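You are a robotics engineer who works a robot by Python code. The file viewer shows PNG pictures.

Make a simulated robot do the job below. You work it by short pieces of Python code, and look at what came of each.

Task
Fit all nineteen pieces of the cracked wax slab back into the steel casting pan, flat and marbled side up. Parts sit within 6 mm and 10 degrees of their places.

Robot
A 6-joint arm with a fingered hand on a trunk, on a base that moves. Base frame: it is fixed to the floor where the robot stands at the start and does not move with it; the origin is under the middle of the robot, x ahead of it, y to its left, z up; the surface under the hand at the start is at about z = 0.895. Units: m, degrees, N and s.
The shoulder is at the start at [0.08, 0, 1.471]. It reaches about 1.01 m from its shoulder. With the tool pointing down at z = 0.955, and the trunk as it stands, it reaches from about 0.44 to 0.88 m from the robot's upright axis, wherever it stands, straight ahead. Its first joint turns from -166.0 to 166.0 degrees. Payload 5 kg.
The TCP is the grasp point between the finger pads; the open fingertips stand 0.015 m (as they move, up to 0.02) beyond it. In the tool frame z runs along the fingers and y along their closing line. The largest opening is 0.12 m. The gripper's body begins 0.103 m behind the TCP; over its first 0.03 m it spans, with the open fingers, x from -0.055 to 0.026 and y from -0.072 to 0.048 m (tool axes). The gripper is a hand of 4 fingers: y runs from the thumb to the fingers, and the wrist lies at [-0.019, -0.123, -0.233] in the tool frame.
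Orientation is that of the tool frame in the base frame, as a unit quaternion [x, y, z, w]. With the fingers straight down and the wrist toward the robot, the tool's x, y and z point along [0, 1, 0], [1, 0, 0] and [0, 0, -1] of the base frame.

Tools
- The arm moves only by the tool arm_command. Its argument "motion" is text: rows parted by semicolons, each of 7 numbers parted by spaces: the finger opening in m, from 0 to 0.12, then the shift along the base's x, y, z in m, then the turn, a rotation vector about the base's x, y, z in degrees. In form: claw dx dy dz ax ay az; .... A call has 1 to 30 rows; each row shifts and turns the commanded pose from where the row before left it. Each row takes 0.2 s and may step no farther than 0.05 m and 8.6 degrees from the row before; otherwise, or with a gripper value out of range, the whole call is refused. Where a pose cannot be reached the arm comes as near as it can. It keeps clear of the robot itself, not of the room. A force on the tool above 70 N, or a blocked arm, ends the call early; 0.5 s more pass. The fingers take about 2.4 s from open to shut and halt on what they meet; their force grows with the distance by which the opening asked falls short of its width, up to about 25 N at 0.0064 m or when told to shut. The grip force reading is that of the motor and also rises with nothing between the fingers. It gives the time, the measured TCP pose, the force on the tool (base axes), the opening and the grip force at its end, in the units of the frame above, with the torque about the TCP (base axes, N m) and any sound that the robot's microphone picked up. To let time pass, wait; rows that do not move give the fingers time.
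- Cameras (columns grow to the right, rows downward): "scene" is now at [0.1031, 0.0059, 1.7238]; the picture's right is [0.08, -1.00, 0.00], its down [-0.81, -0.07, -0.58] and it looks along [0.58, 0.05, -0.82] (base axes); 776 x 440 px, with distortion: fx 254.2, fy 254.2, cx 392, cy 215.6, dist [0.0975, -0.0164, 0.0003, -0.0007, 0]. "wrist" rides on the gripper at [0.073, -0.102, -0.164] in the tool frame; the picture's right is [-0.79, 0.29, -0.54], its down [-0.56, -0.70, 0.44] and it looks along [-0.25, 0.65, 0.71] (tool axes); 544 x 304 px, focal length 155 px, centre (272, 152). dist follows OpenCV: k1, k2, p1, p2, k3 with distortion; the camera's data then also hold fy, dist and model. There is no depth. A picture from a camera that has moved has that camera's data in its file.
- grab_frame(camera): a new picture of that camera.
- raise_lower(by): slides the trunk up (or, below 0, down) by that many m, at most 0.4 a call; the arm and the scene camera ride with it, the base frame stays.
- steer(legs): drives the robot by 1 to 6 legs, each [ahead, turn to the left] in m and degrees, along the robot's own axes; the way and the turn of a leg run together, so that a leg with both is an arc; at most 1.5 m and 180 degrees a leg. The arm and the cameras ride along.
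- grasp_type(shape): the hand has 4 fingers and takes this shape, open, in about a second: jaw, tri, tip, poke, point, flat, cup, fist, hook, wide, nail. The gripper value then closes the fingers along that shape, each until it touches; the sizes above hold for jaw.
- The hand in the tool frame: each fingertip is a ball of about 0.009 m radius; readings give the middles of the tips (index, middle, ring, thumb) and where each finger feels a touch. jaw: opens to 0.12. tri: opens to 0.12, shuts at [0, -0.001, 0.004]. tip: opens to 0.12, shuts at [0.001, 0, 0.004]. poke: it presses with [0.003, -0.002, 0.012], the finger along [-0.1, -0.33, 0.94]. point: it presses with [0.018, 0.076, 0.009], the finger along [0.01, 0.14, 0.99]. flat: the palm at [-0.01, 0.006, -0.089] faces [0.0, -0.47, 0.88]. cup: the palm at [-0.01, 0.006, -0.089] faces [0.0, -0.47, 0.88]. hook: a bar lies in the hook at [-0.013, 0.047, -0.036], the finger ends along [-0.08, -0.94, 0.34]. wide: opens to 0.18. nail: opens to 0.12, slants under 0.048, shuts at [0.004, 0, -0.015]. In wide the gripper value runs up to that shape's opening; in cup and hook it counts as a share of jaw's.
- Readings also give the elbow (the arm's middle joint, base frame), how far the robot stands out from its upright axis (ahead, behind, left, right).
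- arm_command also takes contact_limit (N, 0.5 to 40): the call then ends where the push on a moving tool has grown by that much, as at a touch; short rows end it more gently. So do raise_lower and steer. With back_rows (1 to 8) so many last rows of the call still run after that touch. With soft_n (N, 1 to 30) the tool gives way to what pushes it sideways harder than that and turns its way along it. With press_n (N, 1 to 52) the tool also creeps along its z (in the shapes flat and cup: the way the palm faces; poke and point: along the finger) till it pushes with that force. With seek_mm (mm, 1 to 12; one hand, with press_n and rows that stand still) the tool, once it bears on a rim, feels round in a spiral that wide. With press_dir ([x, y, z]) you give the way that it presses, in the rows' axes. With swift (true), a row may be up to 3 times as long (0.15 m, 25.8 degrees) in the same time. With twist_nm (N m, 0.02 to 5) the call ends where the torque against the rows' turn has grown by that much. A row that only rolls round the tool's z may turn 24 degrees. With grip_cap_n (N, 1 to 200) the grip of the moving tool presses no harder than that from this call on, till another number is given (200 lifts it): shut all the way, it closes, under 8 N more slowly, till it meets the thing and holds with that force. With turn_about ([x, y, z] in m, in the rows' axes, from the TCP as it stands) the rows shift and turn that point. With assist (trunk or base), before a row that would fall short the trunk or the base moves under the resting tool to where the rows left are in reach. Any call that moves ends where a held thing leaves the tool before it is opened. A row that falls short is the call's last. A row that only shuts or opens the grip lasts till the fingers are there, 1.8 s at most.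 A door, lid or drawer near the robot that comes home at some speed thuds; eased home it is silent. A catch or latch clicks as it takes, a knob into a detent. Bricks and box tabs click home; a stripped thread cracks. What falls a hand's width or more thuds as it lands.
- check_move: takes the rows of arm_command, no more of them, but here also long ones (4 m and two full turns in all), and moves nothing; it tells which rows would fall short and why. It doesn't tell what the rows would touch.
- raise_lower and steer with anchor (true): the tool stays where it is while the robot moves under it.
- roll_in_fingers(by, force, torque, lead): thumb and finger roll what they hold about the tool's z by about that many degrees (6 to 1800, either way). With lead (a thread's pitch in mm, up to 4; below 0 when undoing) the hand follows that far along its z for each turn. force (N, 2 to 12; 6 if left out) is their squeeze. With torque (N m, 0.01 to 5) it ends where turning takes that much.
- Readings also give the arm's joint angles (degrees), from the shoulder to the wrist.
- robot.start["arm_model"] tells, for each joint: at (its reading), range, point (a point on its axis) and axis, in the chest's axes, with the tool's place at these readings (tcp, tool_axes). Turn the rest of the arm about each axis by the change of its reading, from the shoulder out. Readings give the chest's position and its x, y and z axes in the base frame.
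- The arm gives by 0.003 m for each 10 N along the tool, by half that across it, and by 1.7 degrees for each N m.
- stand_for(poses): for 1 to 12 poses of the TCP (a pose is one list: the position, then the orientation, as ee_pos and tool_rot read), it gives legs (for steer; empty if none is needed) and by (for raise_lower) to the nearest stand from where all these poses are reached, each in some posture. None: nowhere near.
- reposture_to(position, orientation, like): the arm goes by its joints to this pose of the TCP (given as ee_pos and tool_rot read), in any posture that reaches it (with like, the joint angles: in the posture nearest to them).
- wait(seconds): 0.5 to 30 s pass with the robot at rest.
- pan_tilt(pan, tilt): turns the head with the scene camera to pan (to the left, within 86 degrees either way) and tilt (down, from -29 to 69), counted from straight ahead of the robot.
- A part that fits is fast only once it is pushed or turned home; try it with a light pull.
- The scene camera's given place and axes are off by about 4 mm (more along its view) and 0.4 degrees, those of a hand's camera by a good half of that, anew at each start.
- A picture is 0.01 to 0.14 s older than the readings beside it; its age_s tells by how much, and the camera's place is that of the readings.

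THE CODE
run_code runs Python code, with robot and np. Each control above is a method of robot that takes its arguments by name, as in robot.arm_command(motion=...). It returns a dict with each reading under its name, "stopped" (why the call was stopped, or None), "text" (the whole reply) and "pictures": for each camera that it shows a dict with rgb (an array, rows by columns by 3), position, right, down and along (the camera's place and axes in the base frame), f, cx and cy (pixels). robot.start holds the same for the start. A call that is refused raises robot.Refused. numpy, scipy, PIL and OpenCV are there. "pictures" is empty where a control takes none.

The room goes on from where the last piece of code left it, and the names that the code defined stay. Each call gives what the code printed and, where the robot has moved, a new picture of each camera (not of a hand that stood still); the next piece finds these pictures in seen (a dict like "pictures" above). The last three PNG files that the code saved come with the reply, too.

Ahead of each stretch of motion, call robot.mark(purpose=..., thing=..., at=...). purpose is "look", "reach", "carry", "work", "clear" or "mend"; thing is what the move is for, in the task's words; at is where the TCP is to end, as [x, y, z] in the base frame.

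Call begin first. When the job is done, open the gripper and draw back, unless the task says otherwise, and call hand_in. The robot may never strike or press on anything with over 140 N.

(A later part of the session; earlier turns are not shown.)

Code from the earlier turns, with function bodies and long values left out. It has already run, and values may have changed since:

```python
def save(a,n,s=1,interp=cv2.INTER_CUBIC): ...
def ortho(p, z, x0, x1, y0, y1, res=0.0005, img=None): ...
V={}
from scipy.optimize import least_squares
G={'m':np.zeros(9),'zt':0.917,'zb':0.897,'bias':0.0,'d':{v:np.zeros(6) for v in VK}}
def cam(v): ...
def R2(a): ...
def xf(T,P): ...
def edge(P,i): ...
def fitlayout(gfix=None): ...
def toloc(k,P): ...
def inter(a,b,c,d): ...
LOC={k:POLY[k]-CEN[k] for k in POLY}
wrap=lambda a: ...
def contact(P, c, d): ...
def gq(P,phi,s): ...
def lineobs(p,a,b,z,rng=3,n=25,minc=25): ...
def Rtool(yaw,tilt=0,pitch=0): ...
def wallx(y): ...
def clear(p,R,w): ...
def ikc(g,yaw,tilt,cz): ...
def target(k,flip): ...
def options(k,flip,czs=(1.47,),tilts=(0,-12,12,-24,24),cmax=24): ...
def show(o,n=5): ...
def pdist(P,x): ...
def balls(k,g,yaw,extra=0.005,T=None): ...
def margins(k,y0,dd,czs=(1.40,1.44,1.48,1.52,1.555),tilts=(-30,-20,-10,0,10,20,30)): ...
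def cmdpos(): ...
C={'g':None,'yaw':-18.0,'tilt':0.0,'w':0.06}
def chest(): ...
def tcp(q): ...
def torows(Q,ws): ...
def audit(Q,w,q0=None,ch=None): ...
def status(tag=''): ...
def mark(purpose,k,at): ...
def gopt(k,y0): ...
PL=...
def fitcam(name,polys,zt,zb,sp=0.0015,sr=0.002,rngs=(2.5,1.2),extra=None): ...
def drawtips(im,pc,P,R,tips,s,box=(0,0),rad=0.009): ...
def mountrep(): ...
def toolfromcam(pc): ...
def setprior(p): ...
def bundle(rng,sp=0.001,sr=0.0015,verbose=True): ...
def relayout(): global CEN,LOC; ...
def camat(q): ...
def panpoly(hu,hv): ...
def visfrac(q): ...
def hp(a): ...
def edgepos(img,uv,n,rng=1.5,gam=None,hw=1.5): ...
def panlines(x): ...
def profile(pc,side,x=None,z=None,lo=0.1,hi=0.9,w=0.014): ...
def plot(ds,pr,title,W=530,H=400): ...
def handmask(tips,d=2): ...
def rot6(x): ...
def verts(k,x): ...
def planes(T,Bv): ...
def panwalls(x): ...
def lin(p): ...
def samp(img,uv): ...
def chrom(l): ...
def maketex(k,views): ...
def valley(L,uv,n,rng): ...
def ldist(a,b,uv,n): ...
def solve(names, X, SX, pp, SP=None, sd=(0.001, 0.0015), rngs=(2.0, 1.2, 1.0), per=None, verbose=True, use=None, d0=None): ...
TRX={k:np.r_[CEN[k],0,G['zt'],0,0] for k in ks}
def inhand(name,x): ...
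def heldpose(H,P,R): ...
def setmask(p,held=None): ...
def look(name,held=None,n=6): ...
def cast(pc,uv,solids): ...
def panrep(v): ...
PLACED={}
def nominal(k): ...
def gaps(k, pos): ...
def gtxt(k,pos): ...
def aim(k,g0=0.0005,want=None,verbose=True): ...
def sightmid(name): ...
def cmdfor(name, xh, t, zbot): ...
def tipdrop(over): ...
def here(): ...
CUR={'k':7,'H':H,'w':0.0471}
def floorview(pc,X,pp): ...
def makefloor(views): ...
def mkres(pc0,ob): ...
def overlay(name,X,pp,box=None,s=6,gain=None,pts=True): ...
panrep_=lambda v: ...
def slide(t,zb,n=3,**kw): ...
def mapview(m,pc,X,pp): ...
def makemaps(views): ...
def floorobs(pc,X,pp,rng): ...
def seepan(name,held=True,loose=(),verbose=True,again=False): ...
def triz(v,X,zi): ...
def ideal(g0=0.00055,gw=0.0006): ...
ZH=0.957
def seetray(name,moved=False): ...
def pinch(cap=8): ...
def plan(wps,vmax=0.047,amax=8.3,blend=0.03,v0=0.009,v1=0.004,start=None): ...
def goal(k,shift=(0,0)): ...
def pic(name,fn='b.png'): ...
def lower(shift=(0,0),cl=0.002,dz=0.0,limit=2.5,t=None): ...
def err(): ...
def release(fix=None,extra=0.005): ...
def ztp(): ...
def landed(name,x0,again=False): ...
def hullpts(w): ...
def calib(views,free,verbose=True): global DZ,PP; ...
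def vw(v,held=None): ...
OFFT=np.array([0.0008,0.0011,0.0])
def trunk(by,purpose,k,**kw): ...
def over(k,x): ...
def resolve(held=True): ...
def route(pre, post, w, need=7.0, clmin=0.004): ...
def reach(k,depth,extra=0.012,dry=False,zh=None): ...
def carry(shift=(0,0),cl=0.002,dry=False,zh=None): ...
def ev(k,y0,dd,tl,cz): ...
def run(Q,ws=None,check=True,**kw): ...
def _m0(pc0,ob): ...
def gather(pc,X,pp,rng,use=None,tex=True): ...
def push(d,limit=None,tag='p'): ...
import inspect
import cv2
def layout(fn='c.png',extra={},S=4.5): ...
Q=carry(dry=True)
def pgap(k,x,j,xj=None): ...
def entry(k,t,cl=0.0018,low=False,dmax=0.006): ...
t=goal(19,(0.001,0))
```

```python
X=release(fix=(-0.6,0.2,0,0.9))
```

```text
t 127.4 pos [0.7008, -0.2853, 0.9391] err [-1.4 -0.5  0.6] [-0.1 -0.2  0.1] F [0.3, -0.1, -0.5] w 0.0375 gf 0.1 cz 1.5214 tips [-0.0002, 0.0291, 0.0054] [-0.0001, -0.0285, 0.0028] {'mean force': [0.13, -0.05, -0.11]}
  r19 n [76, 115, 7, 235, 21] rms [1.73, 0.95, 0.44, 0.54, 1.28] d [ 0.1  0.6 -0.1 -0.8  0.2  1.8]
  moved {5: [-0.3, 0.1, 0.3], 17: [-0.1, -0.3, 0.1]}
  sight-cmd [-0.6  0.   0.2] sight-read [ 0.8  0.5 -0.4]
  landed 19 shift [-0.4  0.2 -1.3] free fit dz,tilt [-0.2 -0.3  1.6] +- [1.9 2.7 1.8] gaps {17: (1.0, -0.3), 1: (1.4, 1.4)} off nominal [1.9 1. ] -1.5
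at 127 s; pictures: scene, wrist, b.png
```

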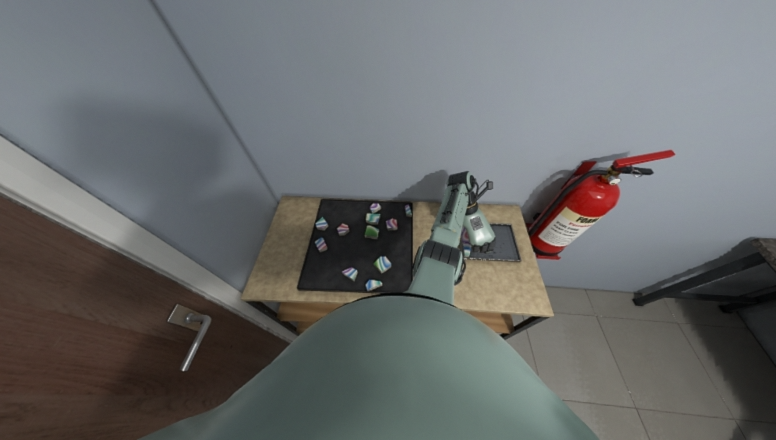

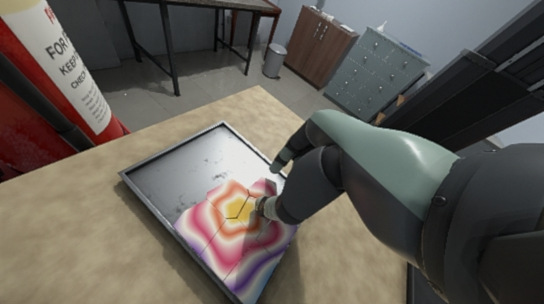

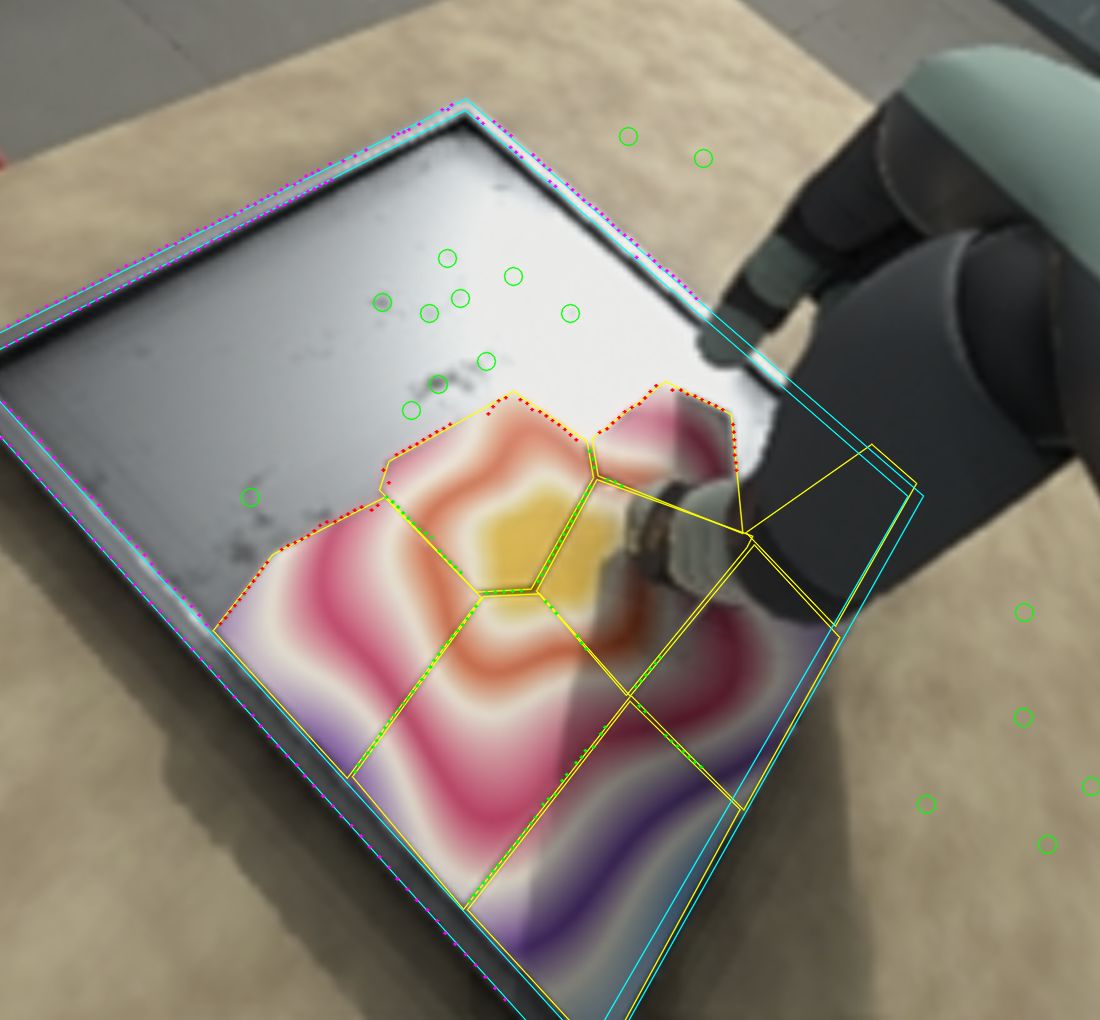

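```python
print(PL[8], gopt(8,PL[8][0])); print(ev(8,-27,-75,0,chest()[2]))
Q=reach(8,0.0018,dry=True)
if audit(Q,0.05)['mg']>2: r=reach(8,0.0018); X=pinch()
```

```text
(-27, 0) {'phi': 153, 's': np.float64(0.0), 'ang': np.float64(2.0978394614334177), 'off': np.float64(0.00031608394999392986), 'vd': np.float64(0.009704194442264962), 'c': array([ 0.00168442, -0.00085826]), 'w': np.float64(0.03185059208641536), 'e': (3, 1), 'cost': np.float64(2.5719653864243126)}
27/21 20/16 cl 217 119
  route (0, 35) {'n': 22.0, 'mg': 4.0, 'at': 3.0, 'cl': 66.9, 'clat': 0.0, 'dq': 7.7}
reach 8 g 2 32 open 0.0439
  route (0, 35) {'n': 22.0, 'mg': 4.0, 'at': 3.0, 'cl': 66.9, 'clat': 0.0, 'dq': 7.7}
reach 8 g 2 32 open 0.0439
 t 132.3 pos [0.5583, 0.1798, 0.9203] err [ 0.7 -0.5  0.1] [-0.3 -0.   0.2] F [-0.6, -0.9, -0.4] w 0.0433 gf 0.0 cz 1.5214 tips [0.0003, 0.0311, 0.0048] [0.0, -0.0323, 0.0032] {}
  o8 n [429, 0, 7, 0, 0] rms [0.95, 0, 0.44, 0, 0] d [-0.6  0.6  0.4  0.  -0.4  0.8]
  sight-cmd [-0.1  0.3  0.4] sight-read [-0.8  0.9  0.3]
  correct [-0.7 -1.4 -0.4]
 t 133.9 pos [0.5572, 0.178, 0.9196] err [ 0.3 -0.9 -0.2] [-0.1 -0.1  0.2] F [1.2, 0.1, 0.2] w 0.0254 gf 8.0 cz 1.5214 tips [0.0014, 0.021, 0.0051] [0.0001, -0.0242, 0.0029] {'touch': [[0.001, 0.015, 0.0051], None, None, [0.0003, -0.0169, 0.0037]]}
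  g8 n [422, 0, 7, 0, 0] rms [0.86, 0, 0.44, 0, 0] d [-0.4  1.3  0.7 -0.7  0.5  0.4]
  sight-cmd [-0.3  0.8  0.6] sight-read [-0.6  1.7  0.8]
  piece moved [-0.38  0.5   1.76] +- [0.22 0.25 0.4 ]
  in hand [ 0.  -2.1  2.4] depth index, thumb [2.7, 0.5]
at 134 s; pictures: scene, wrist, a.png
```

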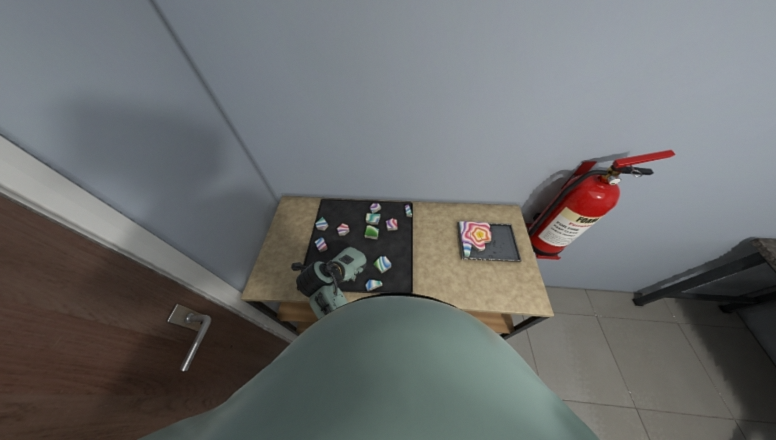

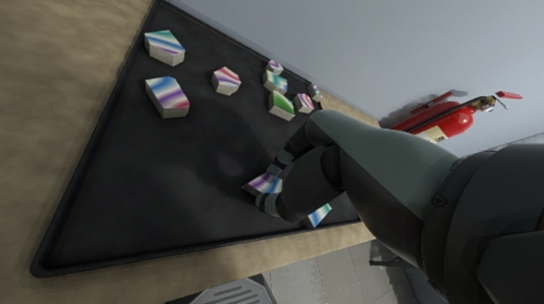

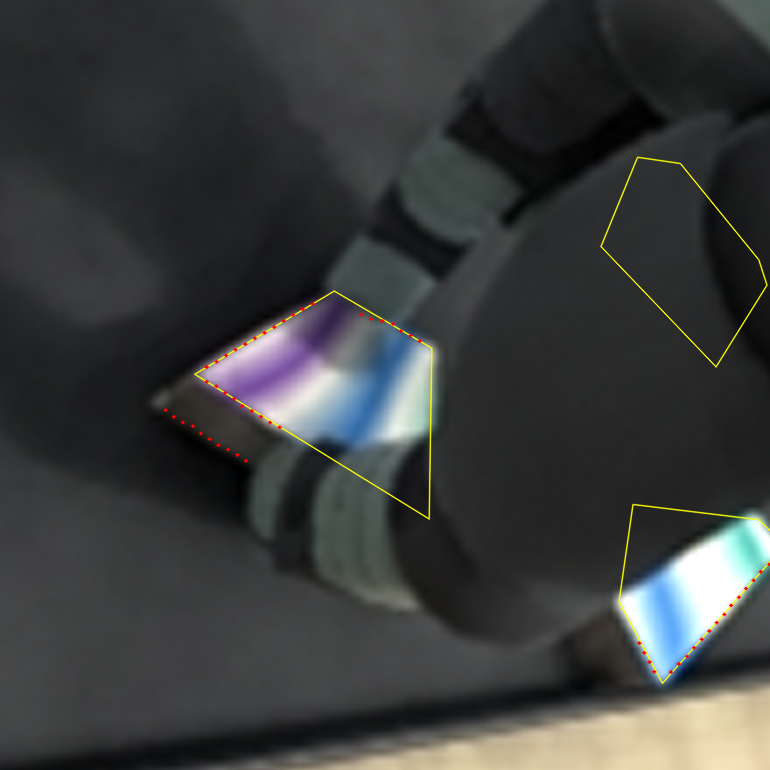

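```python
entry.__defaults__=(0.0018,False,0.009)
Q=carry(shift=(0.0003,0.0008),dry=True)
if audit(Q,CUR['w'])['mg']>2: X=carry(shift=(0.0003,0.0008))
```

```text
entry [-4.5 -3.2] {12: (2.1, 2.0), 19: (2.0, 2.6), 'front': (-1.5, -1.2)} {15: np.float64(5.9), 17: np.float64(4.1)}
  release underside 0.9174 {'index': {19}, 'thumb': {'rim', 12}}
  route (0, 0) {'n': 15.0, 'mg': 15.1, 'at': 12.0, 'cl': 120.7, 'clat': 15.0, 'dq': 6.5}
carry 8 [   0.673    -0.2665    0.9431 -104.1899    0.    ]
entry [-4.5 -3.2] {12: (2.1, 2.0), 19: (2.0, 2.6), 'front': (-1.5, -1.2)} {15: np.float64(5.9), 17: np.float64(4.1)}
  release underside 0.9174 {'index': {19}, 'thumb': {'rim', 12}}
  route (0, 0) {'n': 15.0, 'mg': 15.1, 'at': 12.0, 'cl': 120.7, 'clat': 15.0, 'dq': 6.5}
carry 8 [   0.673    -0.2665    0.9431 -104.1899    0.    ]
 t 137.4 pos [0.6729, -0.266, 0.9462] err [-0.1  0.5 -0.9] [0.1 0.2 0.3] F [0.0, 0.0, -0.9] w 0.0254 gf 7.8 cz 1.5214 tips [0.0015, 0.0211, 0.0054] [-0.0003, -0.0245, 0.0037] {'touch': [[0.0013, 0.0148, 0.0051], None, None, [-0.0005, -0.017, 0.0044]]}
  c8 n [176, 136, 8, 166, 26] rms [1.25, 0.96, 0.47, 1.05, 2.79] d [-0.7  1.4  0.2 -2.5 -0.3  0.3]
  moved {12: [0.1, 0.1, 0.4], 19: [-0.1, 0.1, 0.5]}
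  slip [-0.09  0.19 -0.95 -0.06  0.1  -0.36] tilt [ 0.2 -0.3] under 0.9266
  gaps {12: (1.6, 0.2), 19: (3.3, 3.0), 'front': (-1.3, -1.6)}
  sight-cmd [-0.7  1.2 -0.1] sight-read [-0.5  0.7  0.8]
at 137 s; pictures: scene, wrist, b.png
```

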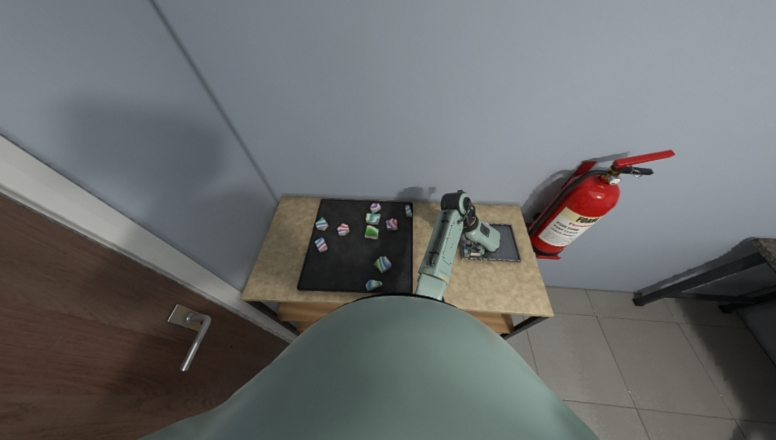

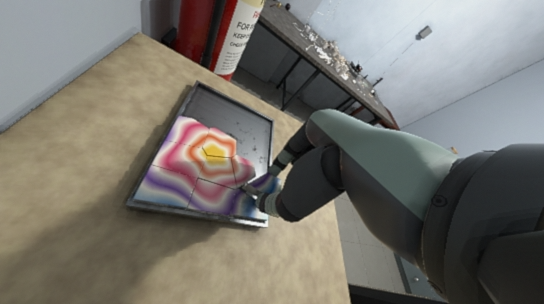

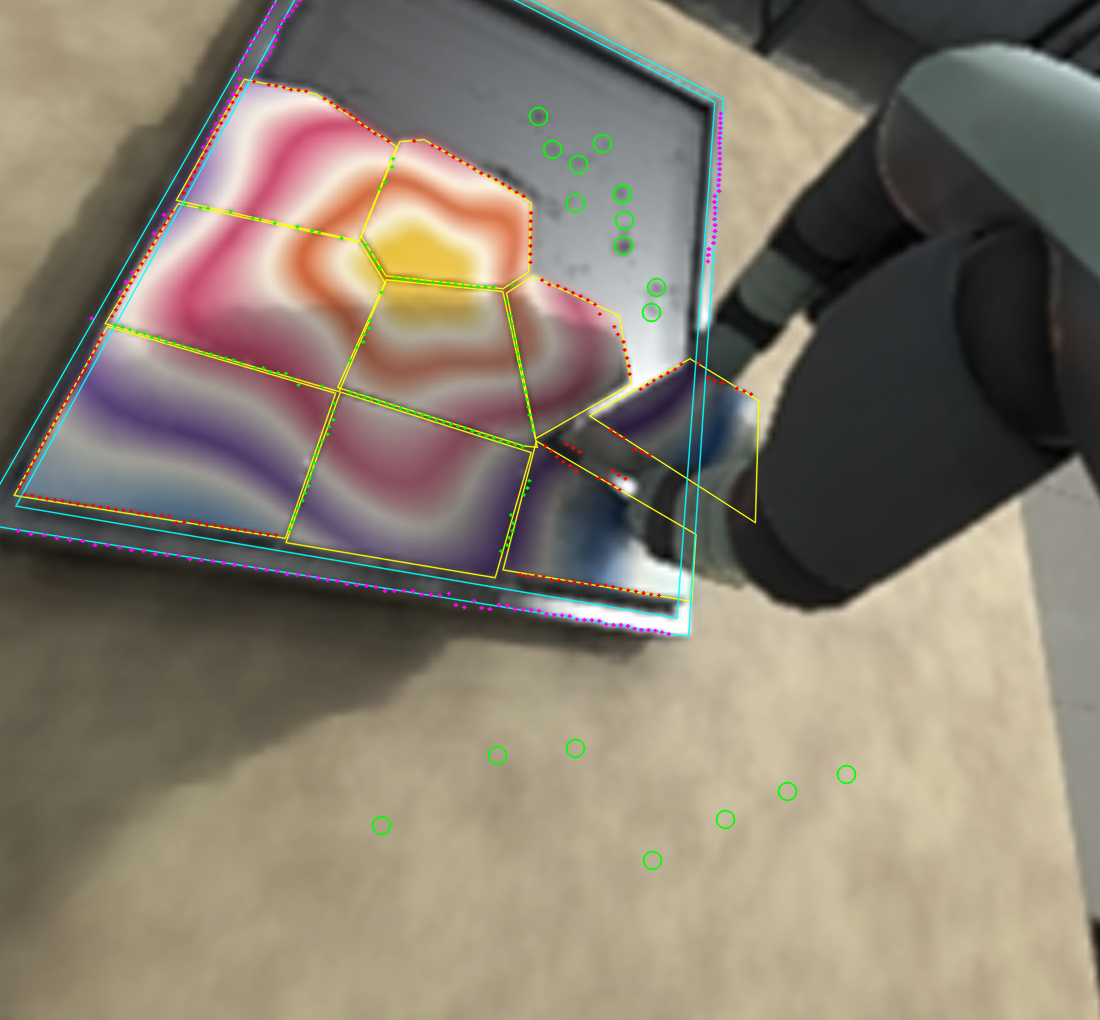

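```python
X=lower(shift=(0.0002,0.0012),dz=0.0005); resolve()
```

```text
entry [-4.5 -3.6] {12: (2.4, 2.0), 19: (2.0, 2.3), 'front': (-1.6, -1.3)} {15: np.float64(5.9), 17: np.float64(4.3)}
  underside 0.9179 {'index': {19}, 'thumb': {'rim', 12}} gaps at goal {12: (-2.2, -2.7), 19: (1.4, 1.8), 'front': (3.1, 3.3)}
 t 139.1 pos [0.6785, -0.2662, 0.9401] err [ 0.9 -1.9  1.7] [ 0.1 -0.1  0.1] F [0.1, -0.4, -0.9] w 0.0254 gf 8.0 cz 1.5214 tips [0.0015, 0.0211, 0.0054] [-0.0003, -0.0245, 0.0037] {'touch': [[0.0006, 0.015, 0.0043], None, None, [0.0, -0.0174, 0.0031]]}
  s8 n [197, 138, 8, 159, 25] rms [1.18, 1.02, 0.48, 0.9, 3.23] d [-0.2  1.9 -0.6 -0.9 -0.   0.9]
  moved {12: [0.7, 1.6, -0.1]}
  slip [ 0.03  0.02 -0.11 -0.04  0.08 -0.27] tilt [ 0.3 -0.9] under 0.9183
  gaps {12: (-0.2, -0.7), 19: (0.4, 0.7), 'front': (4.0, 4.2)}
  sight-cmd [0.3 0.7 0.4] sight-read [-0.6  2.6 -1.3]
  to go x,y,turn,z [-1.1  0.4  0.2 -0.4]
  pushed by contact {5: [0.2, -0.0, -0.1], 17: [-0.2, 0.0, 0.2], 12: [0.1, 0.3, -0.3]}
at 139 s; pictures: scene, wrist, b.png
```

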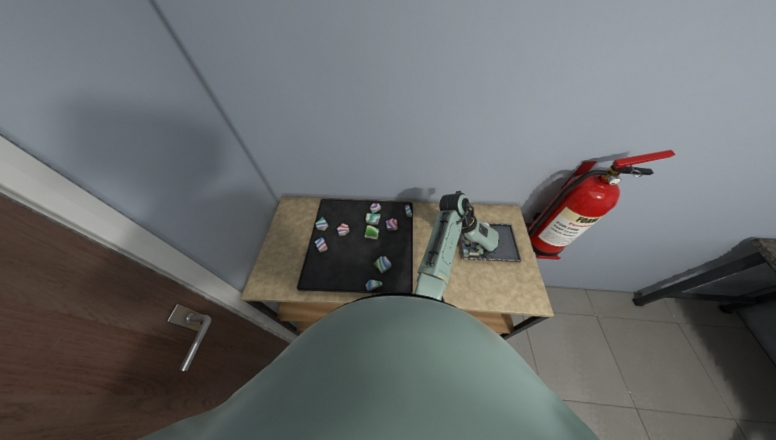

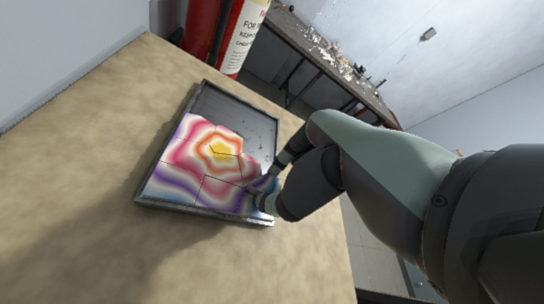

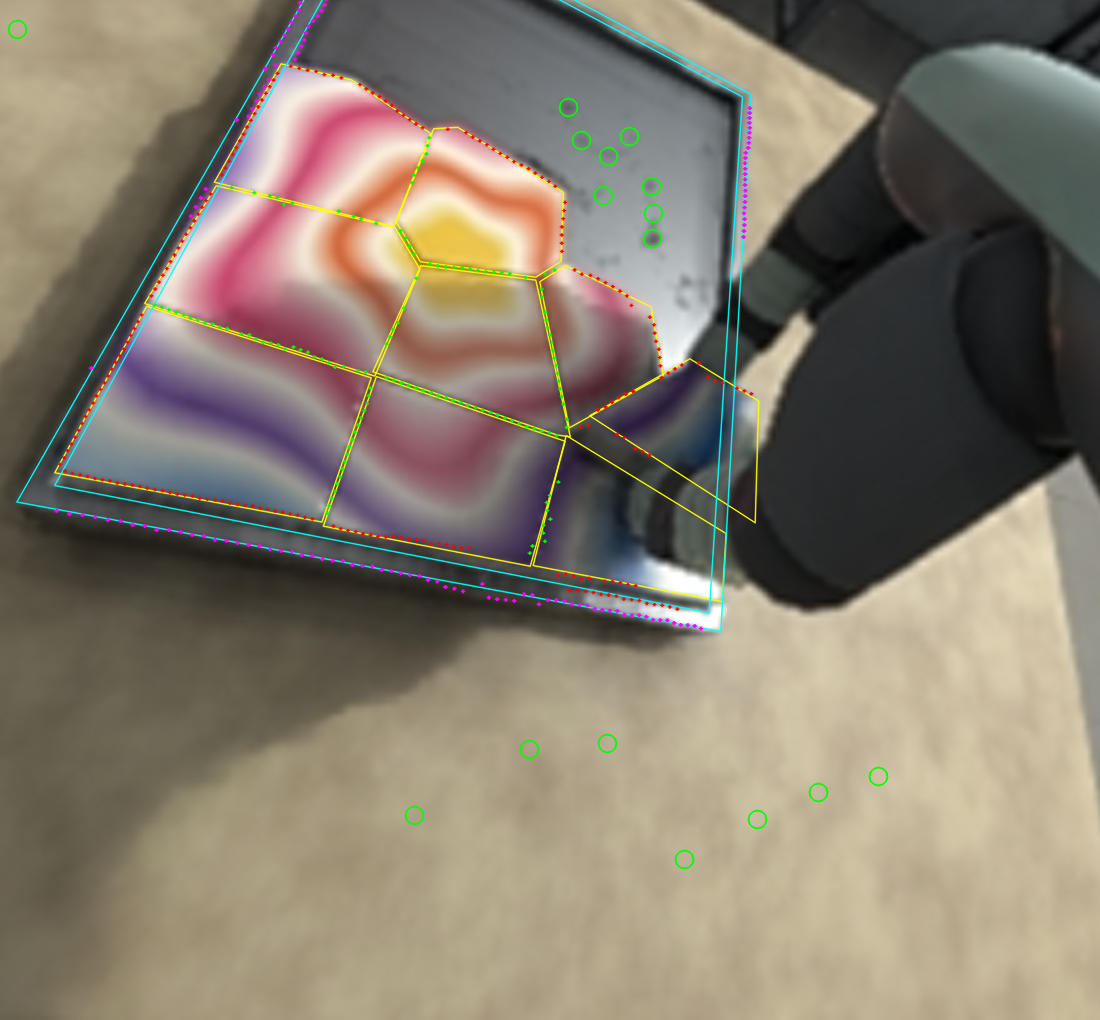

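```python
X=release(fix=(-0.5,-0.1,0,0))
```

```text
t 141.1 pos [0.6769, -0.2641, 0.9383] err [-0.2  0.3 -0.1] [ 0.1 -0.1  0.1] F [-0.3, 0.4, 0.0] w 0.0339 gf 0.1 cz 1.5214 tips [0.0005, 0.0281, 0.0043] [-0.0001, -0.0291, 0.0041] {'mean force': [-0.14, 0.09, -0.04]}
  r8 n [175, 152, 9, 164, 26] rms [1.12, 0.93, 0.47, 0.95, 2.8] d [-0.2  0.9 -0.2 -1.6  0.2  0.8]
  moved {12: [0.1, 0.3, -0.2], 19: [0.1, -0.3, 0.2], 8: [0.0, -0.0, -0.3]}
  sight-cmd [-0.2  0.7 -0.1] sight-read [-0.   0.4 -0. ]
  landed 8 shift [-0.7  0.5 -0.8] free fit dz,tilt [-1.3  1.5  1.9] +- [1.5 2.  1.9] gaps {12: (0.6, -0.2), 19: (1.9, 1.6), 'front': (3.1, 2.9)} off nominal [1.7 1.7] -0.8
at 141 s; pictures: scene, wrist, b.png
```

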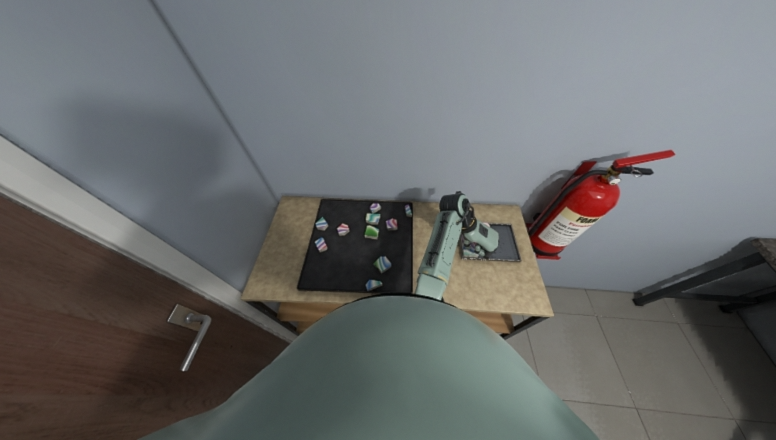

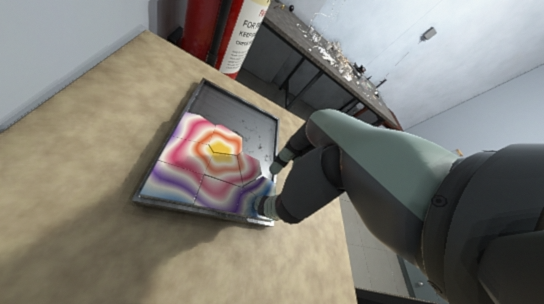

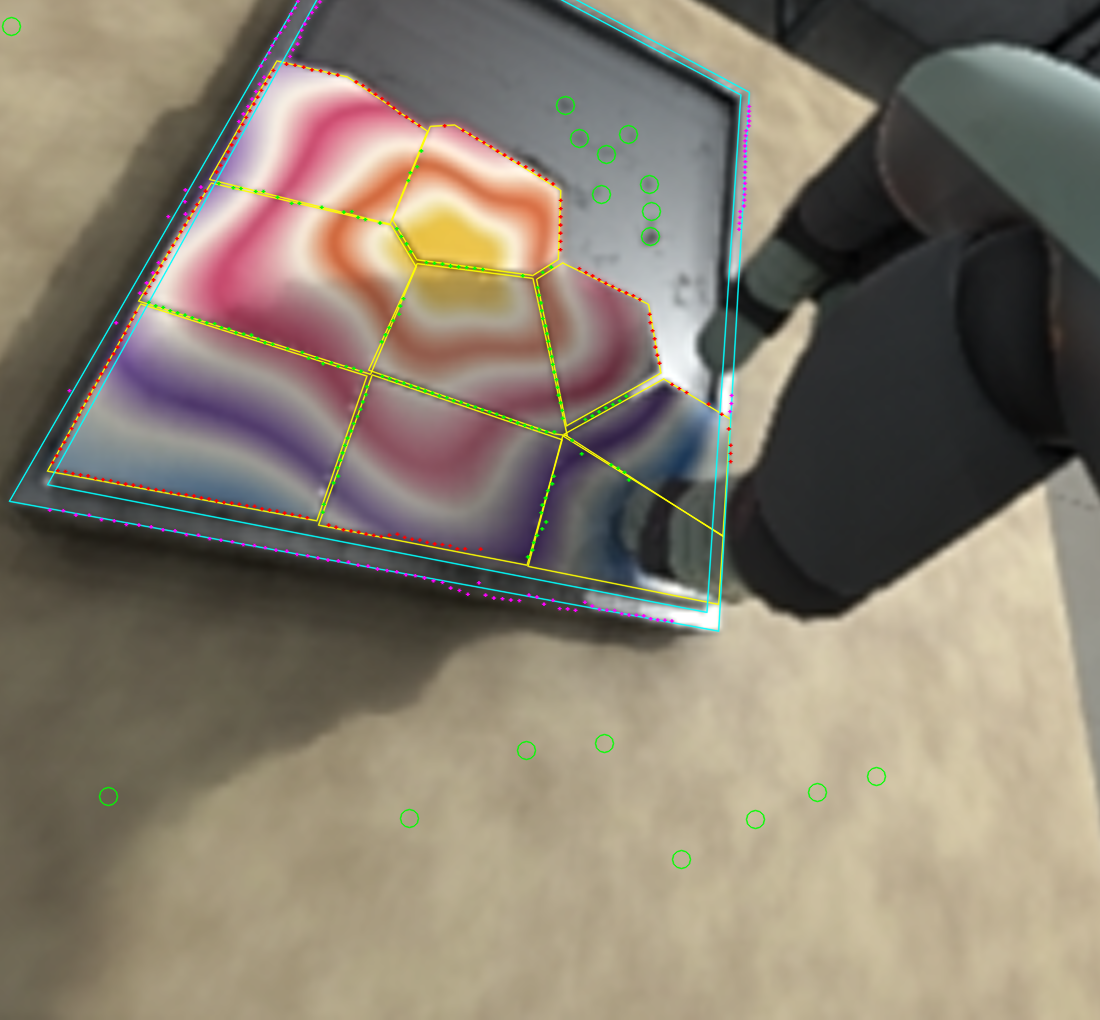

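```python
REM={18:76,3:-130,16:-200,6:29,9:-41,10:-88,13:133,2:-161,14:-25,11:98}
for k,dd in REM.items():
    print(k,PL[k],dd,' | '.join('%.3f: %s'%(cz,ev(k,PL[k][0],dd,PL[k][1],cz).split(' cl')[0]) for cz in (1.46,1.48,1.495,1.5214)), ev(k,PL[k][0],dd,PL[k][1],1.5).split(' cl')[1])
print(ZH)
```

```text
18 (-75, 10) 76 1.460: 28/23 21/27 | 1.480: 31/26 17/23 | 1.495: 33/28 13/20 | 1.521: 31/31 4/14  17 64
3 (123, 0) -130 1.460: 11/6 43/40 | 1.480: 14/9 40/43 | 1.495: 16/10 37/42 | 1.521: 20/14 33/38  98 82
16 (102, 0) -200 1.460: 11/6 24/20 | 1.480: 14/9 27/23 | 1.495: 17/11 29/25 | 1.521: 10/15 30/28  34 67
6 (-66, 0) 29 1.460: 10/5 41/36 | 1.480: 12/8 44/39 | 1.495: 14/9 46/41 | 1.521: 18/13 50/45  110 146
9 (-54, 8) -41 1.460: 33/28 23/20 | 1.480: 35/30 26/22 | 1.495: 34/32 28/24 | 1.521: 29/36 32/28  17 159
10 (84, 0) -88 1.460: 23/19 30/35 | 1.480: 26/21 27/32 | 1.495: 25/23 24/29 | 1.521: 19/27 18/24  47 39
13 (-45, -25) 133 1.460: 1/-99 -99/0 | 1.480: 4/0 -99/-99 | 1.495: 5/1 -99/-99 | 1.521: 9/4 -99/-99  233 65
2 (60, 0) -161 1.460: 41/36 21/17 | 1.480: 44/39 24/20 | 1.495: 42/41 26/22 | 1.521: 37/44 29/25  73 102
14 (12, 0) -25 1.460: 15/9 37/32 | 1.480: 17/12 40/35 | 1.495: 20/14 42/37 | 1.521: 24/18 46/41  322 136
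11 (-93, 3) 98 1.460: 1/-99 33/29 | 1.480: 3/-99 35/31 | 1.495: 5/0 37/33 | 1.521: 9/4 33/37  75 83
0.957
at 141 s; pictures: none, as the robot has not moved
```

```python
def reach(k,depth,extra=0.012,dry=False,zh=None,sink=0.0):
    y0,tl=PL[k]; g=gopt(k,y0); a=xf(TRX[k][:3],g['c'])+OFFT[:2]; z=G['zt']-depth; h=here(); w=g['w']+extra; zh=zh or ZH
    Q=route([np.r_[h[:2],ZH,h[3:]]] if h[2]<ZH-0.002 else [],[np.r_[a,zh,y0,tl],np.r_[a,z+sink,y0,tl]],w); ws=np.where(np.arange(len(Q)-1)<3,C['w'],w if abs(w-C['w'])>0.0031 else C['w'])
    print('reach',k,'g',round(g['ang']),round(g['w']*1e3),'open',ws[-1].round(4))
    if dry: return Q
    CUR.clear(); CUR.update(k=k,g=g,w=g['w'],depth=depth); mark('reach',k,tcp(Q[-1])[0]-[0,0,sink]); r=run(Q,ws); status()
    if sink: r=trunk(-sink,'reach',k)
    return r
print(gopt(18,-75))
Q=reach(18,0.003,dry=True,sink=0.024)
if audit(Q,0.04)['mg']>2: r=reach(18,0.003,sink=0.024); X=pinch()
```

```text
{'phi': 105, 's': np.float64(0.0), 'ang': np.float64(4.825918719244328), 'off': np.float64(0.0004779904082650012), 'vd': np.float64(0.017650994515199823), 'c': array([-0.00011963,  0.00044647]), 'w': np.float64(0.01834341744516853), 'e': (0, 3), 'cost': np.float64(5.54290433164183)}
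  route (0, 0) {'n': 11.0, 'mg': 16.3, 'at': 2.0, 'cl': 16.3, 'clat': 11.0, 'dq': 4.2}
reach 18 g 5 18 open 0.0303
  route (0, 0) {'n': 11.0, 'mg': 16.3, 'at': 2.0, 'cl': 16.3, 'clat': 11.0, 'dq': 4.2}
reach 18 g 5 18 open 0.0303
 t 143.8 pos [0.846, -0.0096, 0.9428] err [-1.6  0.6 -0.2] [0.3 0.2 0.1] F [0.2, 0.2, 0.3] w 0.0284 gf 0.0 cz 1.5214 tips [0.0012, 0.0239, 0.0052] [0.0001, -0.0258, 0.0043] {}
trunk -0.0213 None
 t 144.8 pos [0.8473, -0.0105, 0.9199] err [ 0.6 -0.7  1.9] [0.2 0.1 0.1] F [0.6, 0.5, 1.9] w 0.0323 gf 0.1 cz 1.5001 tips [0.0012, 0.0239, 0.0052] [0.0001, -0.0258, 0.0043] {'touch': [[0.0003, 0.0219, 0.0125], None, None, None]}
  o18 n [179, 0, 2, 0, 0] rms [0.71, 0, 0.41, 0, 0] d [-0.3  0.1  0.6  0.2  1.5  0.4]
  sight-cmd [-0.3 -0.2  1.5] sight-read [-0.9  0.5 -0.4]
  correct [ 0.4 -1.3 -0.6]
 t 146.7 pos [0.8479, -0.0146, 0.9199] err [ 0.8 -3.5  2.5] [-0.2 -0.1  0.1] F [1.5, -3.4, 4.4] w 0.0148 gf 7.9 cz 1.5 tips [0.0023, 0.0186, 0.0042] [0.0006, -0.0165, 0.0029] {'touch': [[0.0019, 0.0158, 0.0112], None, None, [-0.0013, -0.0081, 0.0028]]}
  g18 n [146, 0, 2, 0, 0] rms [0.74, 0, 0.69, 0, 0] d [ 0.1 -0.1  1.7 -0.6  0.7 -0.8]
  sight-cmd [ 0.3 -1.9  3. ] sight-read [-0.5  1.6  0.6]
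  piece moved [-0.94 -1.39 -6.02] +- [0.29 0.4  1.14]
  in hand [-1.1 -0.2  2.3] depth index, thumb [1.3, 0.3]
at 147 s; pictures: scene, wrist, a.png
```

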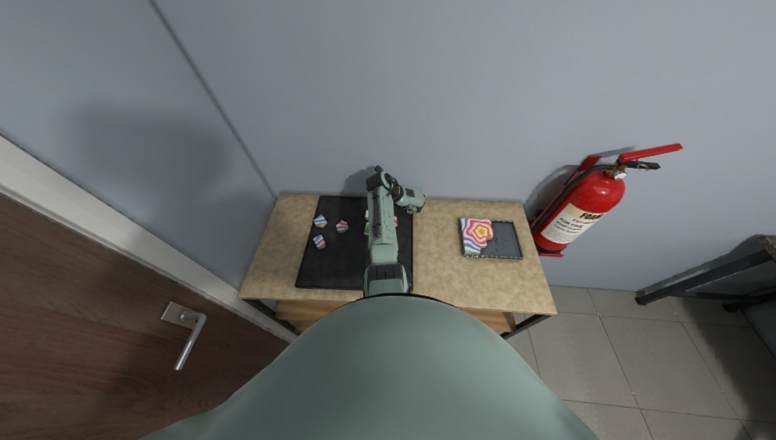

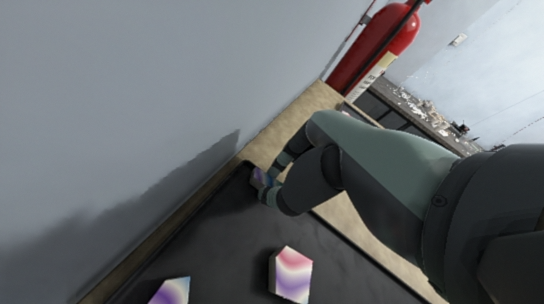

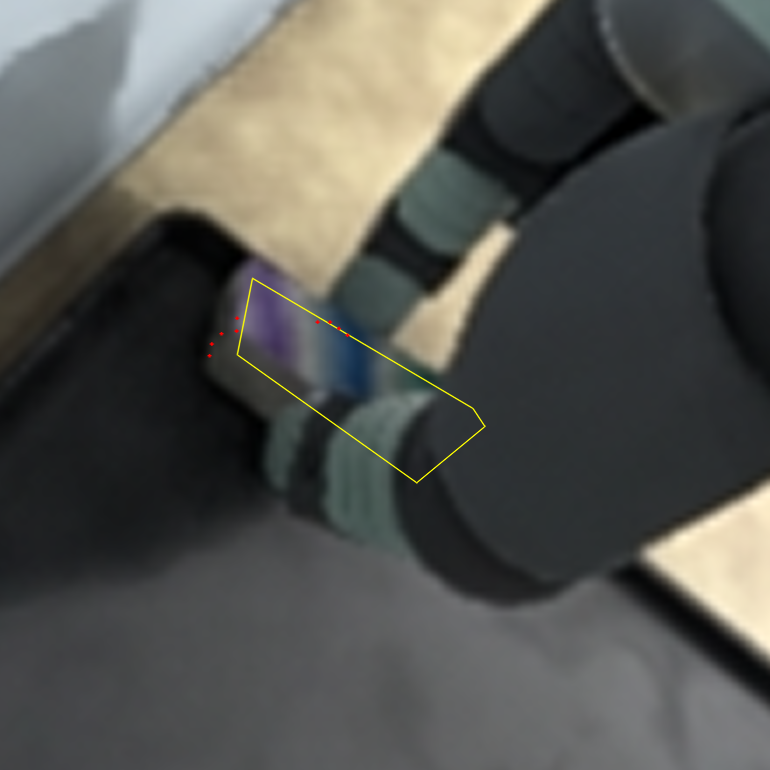

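```python
print(list(V.keys())); print(G)
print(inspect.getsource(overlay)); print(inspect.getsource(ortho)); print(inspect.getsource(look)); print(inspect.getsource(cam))
from PIL import Image
def zoom(name,box,s=7,gam=0.6):
    im=V[name]['rgb'][box[1]:box[3],box[0]:box[2]].astype(np.float32)/255; return (cv2.resize(im**gam,None,fx=s,fy=s,interpolation=cv2.INTER_CUBIC).clip(0,1)*255).astype(np.uint8)
save(np.hstack([zoom('o18',(225,130,325,230),7),zoom('g18',(225,130,325,230),7)]),'a.png')
print(CUR['tray'],xf(CUR['tray'][:3],LOC[18]).round(4))
```

```text
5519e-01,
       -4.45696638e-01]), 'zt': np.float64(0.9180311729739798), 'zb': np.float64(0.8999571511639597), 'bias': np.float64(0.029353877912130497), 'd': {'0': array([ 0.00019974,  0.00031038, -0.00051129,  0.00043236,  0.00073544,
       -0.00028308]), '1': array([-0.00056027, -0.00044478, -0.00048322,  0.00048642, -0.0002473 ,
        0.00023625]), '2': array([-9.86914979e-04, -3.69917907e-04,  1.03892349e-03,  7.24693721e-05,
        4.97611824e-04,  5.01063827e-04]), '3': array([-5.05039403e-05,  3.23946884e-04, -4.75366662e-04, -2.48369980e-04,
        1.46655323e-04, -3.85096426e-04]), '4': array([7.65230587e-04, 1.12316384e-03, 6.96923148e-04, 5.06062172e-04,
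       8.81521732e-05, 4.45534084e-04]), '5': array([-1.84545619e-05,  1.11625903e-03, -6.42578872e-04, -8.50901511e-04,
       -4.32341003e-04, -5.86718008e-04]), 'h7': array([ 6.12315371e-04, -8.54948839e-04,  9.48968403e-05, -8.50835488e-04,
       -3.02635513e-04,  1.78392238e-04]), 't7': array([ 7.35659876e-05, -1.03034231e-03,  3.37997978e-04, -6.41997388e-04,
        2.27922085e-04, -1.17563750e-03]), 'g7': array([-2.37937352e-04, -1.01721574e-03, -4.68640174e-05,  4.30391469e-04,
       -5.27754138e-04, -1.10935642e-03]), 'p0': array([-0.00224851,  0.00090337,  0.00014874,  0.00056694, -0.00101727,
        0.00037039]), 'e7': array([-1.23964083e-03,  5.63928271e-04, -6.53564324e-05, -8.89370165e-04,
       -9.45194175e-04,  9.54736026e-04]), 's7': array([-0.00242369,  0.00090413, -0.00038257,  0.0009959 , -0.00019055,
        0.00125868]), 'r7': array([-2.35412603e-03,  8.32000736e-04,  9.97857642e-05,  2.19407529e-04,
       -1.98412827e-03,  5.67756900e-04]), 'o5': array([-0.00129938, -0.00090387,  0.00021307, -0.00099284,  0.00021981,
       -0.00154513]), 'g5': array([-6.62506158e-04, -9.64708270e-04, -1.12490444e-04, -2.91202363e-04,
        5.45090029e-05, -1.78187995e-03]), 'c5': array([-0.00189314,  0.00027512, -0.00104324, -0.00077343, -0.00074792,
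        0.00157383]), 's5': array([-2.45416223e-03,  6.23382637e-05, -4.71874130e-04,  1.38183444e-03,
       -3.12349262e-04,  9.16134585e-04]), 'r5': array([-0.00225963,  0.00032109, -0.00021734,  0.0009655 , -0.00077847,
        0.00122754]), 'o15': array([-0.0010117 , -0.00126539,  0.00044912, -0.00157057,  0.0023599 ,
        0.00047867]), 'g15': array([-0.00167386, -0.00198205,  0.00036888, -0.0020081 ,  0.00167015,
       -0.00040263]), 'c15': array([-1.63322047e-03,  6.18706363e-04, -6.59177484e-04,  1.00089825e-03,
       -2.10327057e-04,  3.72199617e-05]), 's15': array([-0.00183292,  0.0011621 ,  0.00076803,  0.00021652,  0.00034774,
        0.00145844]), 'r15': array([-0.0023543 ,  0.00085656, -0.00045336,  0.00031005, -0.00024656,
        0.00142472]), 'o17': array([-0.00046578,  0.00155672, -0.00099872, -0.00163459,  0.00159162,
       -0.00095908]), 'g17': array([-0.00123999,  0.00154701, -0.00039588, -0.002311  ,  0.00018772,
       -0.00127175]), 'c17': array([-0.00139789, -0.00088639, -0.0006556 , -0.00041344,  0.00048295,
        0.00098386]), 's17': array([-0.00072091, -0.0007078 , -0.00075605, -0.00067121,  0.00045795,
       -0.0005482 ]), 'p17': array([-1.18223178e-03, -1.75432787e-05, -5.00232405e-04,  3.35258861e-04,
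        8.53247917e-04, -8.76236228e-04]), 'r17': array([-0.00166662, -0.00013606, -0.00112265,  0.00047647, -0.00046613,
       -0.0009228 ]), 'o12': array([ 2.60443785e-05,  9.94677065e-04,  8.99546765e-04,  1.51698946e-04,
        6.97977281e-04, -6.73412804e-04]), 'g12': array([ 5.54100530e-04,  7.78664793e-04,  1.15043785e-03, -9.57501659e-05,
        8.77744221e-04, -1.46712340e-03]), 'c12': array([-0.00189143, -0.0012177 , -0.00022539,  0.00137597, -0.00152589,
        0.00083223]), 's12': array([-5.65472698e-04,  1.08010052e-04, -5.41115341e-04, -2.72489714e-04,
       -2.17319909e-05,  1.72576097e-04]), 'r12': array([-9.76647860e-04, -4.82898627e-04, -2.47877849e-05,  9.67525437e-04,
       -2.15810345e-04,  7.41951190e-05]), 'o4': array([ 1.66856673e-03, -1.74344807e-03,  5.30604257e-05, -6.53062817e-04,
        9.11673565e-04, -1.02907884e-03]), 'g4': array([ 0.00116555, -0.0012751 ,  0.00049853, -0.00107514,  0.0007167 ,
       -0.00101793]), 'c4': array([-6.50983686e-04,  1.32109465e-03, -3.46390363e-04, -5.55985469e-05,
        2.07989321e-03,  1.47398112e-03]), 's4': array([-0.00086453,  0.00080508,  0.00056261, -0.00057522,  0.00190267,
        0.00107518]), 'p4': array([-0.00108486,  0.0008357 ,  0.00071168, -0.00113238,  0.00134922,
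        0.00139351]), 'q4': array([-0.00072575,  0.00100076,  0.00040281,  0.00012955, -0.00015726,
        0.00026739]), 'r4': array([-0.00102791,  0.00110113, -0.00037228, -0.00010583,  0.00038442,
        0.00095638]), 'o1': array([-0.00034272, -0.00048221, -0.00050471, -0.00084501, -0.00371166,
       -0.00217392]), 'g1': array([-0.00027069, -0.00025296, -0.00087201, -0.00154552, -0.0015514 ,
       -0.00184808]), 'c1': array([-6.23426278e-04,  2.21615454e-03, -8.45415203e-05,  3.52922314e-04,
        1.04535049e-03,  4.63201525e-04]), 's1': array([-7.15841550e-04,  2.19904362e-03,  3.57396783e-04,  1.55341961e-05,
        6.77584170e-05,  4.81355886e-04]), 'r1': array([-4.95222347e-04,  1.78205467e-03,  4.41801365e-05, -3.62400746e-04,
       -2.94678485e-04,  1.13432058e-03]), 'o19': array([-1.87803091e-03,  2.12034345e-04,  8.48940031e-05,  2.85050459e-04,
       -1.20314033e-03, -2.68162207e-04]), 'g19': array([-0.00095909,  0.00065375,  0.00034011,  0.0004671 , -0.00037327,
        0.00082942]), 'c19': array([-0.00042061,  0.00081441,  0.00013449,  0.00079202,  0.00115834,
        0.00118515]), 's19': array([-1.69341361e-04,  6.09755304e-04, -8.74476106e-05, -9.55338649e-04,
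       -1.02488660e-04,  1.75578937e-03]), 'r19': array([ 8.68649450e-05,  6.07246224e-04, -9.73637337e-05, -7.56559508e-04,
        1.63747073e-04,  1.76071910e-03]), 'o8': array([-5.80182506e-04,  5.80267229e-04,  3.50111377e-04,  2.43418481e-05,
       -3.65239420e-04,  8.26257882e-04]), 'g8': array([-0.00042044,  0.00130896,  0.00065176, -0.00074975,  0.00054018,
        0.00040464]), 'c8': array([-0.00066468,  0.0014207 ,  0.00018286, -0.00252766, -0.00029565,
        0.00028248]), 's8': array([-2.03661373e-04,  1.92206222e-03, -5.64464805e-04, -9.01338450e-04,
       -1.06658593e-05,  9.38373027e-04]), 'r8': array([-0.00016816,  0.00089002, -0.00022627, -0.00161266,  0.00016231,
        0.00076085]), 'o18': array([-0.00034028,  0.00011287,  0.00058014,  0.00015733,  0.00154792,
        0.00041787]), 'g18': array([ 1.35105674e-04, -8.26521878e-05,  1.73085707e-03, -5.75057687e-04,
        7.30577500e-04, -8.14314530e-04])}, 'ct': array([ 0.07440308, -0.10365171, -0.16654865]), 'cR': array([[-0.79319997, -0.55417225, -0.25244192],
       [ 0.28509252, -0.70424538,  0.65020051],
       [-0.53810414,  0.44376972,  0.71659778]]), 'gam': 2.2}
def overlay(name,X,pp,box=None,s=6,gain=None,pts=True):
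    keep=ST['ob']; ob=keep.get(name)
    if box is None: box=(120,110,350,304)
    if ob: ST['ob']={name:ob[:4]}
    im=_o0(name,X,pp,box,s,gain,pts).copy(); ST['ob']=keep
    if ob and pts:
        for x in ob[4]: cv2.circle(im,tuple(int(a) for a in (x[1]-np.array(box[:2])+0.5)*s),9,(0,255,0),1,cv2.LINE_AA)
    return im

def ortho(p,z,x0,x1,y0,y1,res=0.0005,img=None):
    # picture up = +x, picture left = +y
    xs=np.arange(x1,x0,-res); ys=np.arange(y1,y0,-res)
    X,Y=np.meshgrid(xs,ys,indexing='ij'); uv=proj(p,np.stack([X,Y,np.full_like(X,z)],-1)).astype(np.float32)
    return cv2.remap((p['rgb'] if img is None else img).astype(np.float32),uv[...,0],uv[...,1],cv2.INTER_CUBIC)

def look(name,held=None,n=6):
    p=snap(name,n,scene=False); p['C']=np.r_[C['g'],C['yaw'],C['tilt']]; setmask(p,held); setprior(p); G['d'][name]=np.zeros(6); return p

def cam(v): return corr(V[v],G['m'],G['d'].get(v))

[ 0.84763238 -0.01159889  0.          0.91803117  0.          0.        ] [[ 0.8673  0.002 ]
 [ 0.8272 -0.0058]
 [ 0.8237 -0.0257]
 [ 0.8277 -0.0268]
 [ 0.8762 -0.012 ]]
at 147 s; pictures: a.png
```

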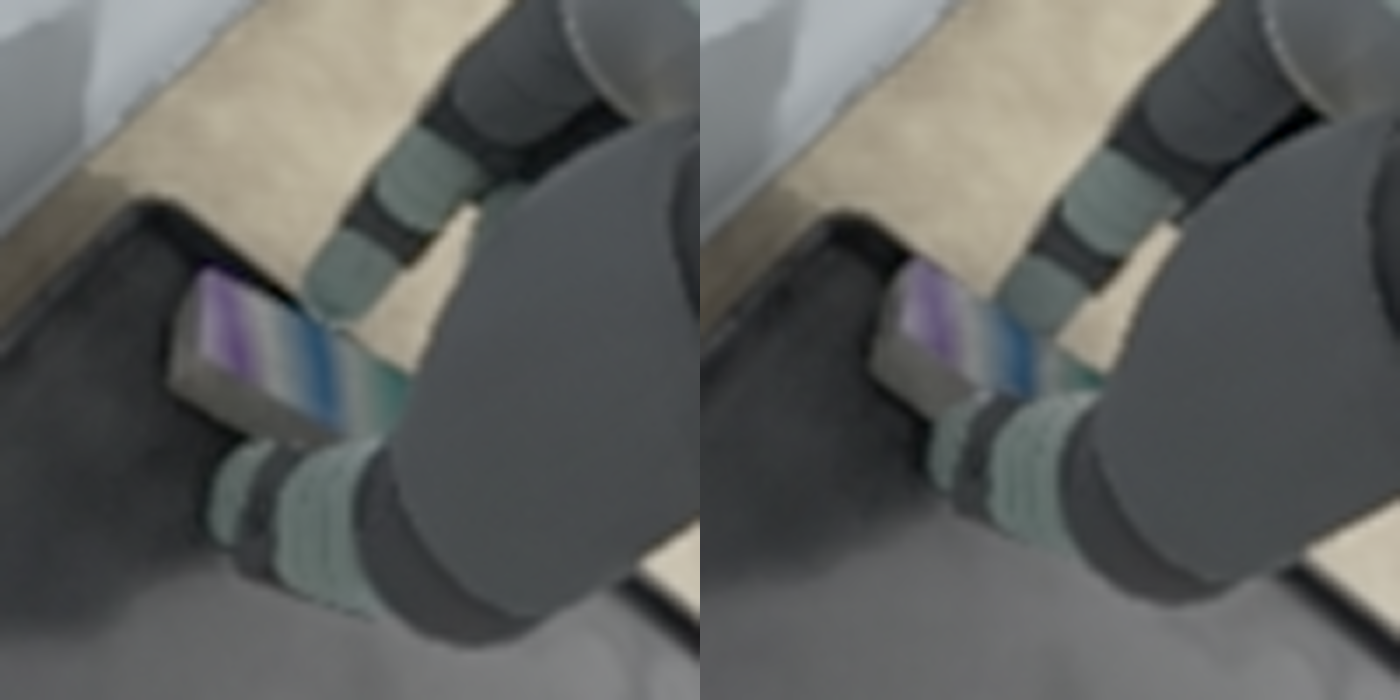

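```python
for n,tch,tip in (('o18',[0.0003,0.0219,0.0125],[0.0012,0.0239,0.0052]),('g18',[0.0019,0.0158,0.0112],[0.0023,0.0186,0.0042]),('g18',[-0.0013,-0.0081,0.0028],[0.0006,-0.0165,0.0029])):
    P,R=toolfromcam(cam(n)); print(n,(P+R@np.array(tch)).round(4),(P+R@np.array(tip)).round(4))
ims=[]
names=['0','1','2','3','4','5','o19','o8','o17','o12','o18','g18']
for n in names:
    try:
        o=ortho(cam(n),0.908,0.79,0.93,-0.07,0.03,0.0004,V[n]['rgb']); o=((o.clip(0,255)/255)**0.6*255).astype(np.uint8).copy(); cv2.putText(o,n,(5,20),0,0.7,(255,255,0),2)
        for y in (-0.02,-0.03,-0.04): cv2.line(o,(int((0.03-y)/0.0004),0),(int((0.03-y)/0.0004),15),(255,0,0),1)
        ims.append(o[:350,:250])
    except Exception as e: print(n,e)
save(np.vstack([np.hstack(ims[:6]),np.hstack(ims[6:12])]),'a.png')
```

```text
o18 [ 0.8545 -0.0305  0.9072] [ 0.8547 -0.0325  0.9145]
g18 [ 0.8552 -0.0273  0.9098] [ 0.8551 -0.0302  0.9168]
g18 [ 0.8446 -0.0054  0.9175] [0.8442 0.0032 0.9177]
at 147 s; pictures: a.png
```

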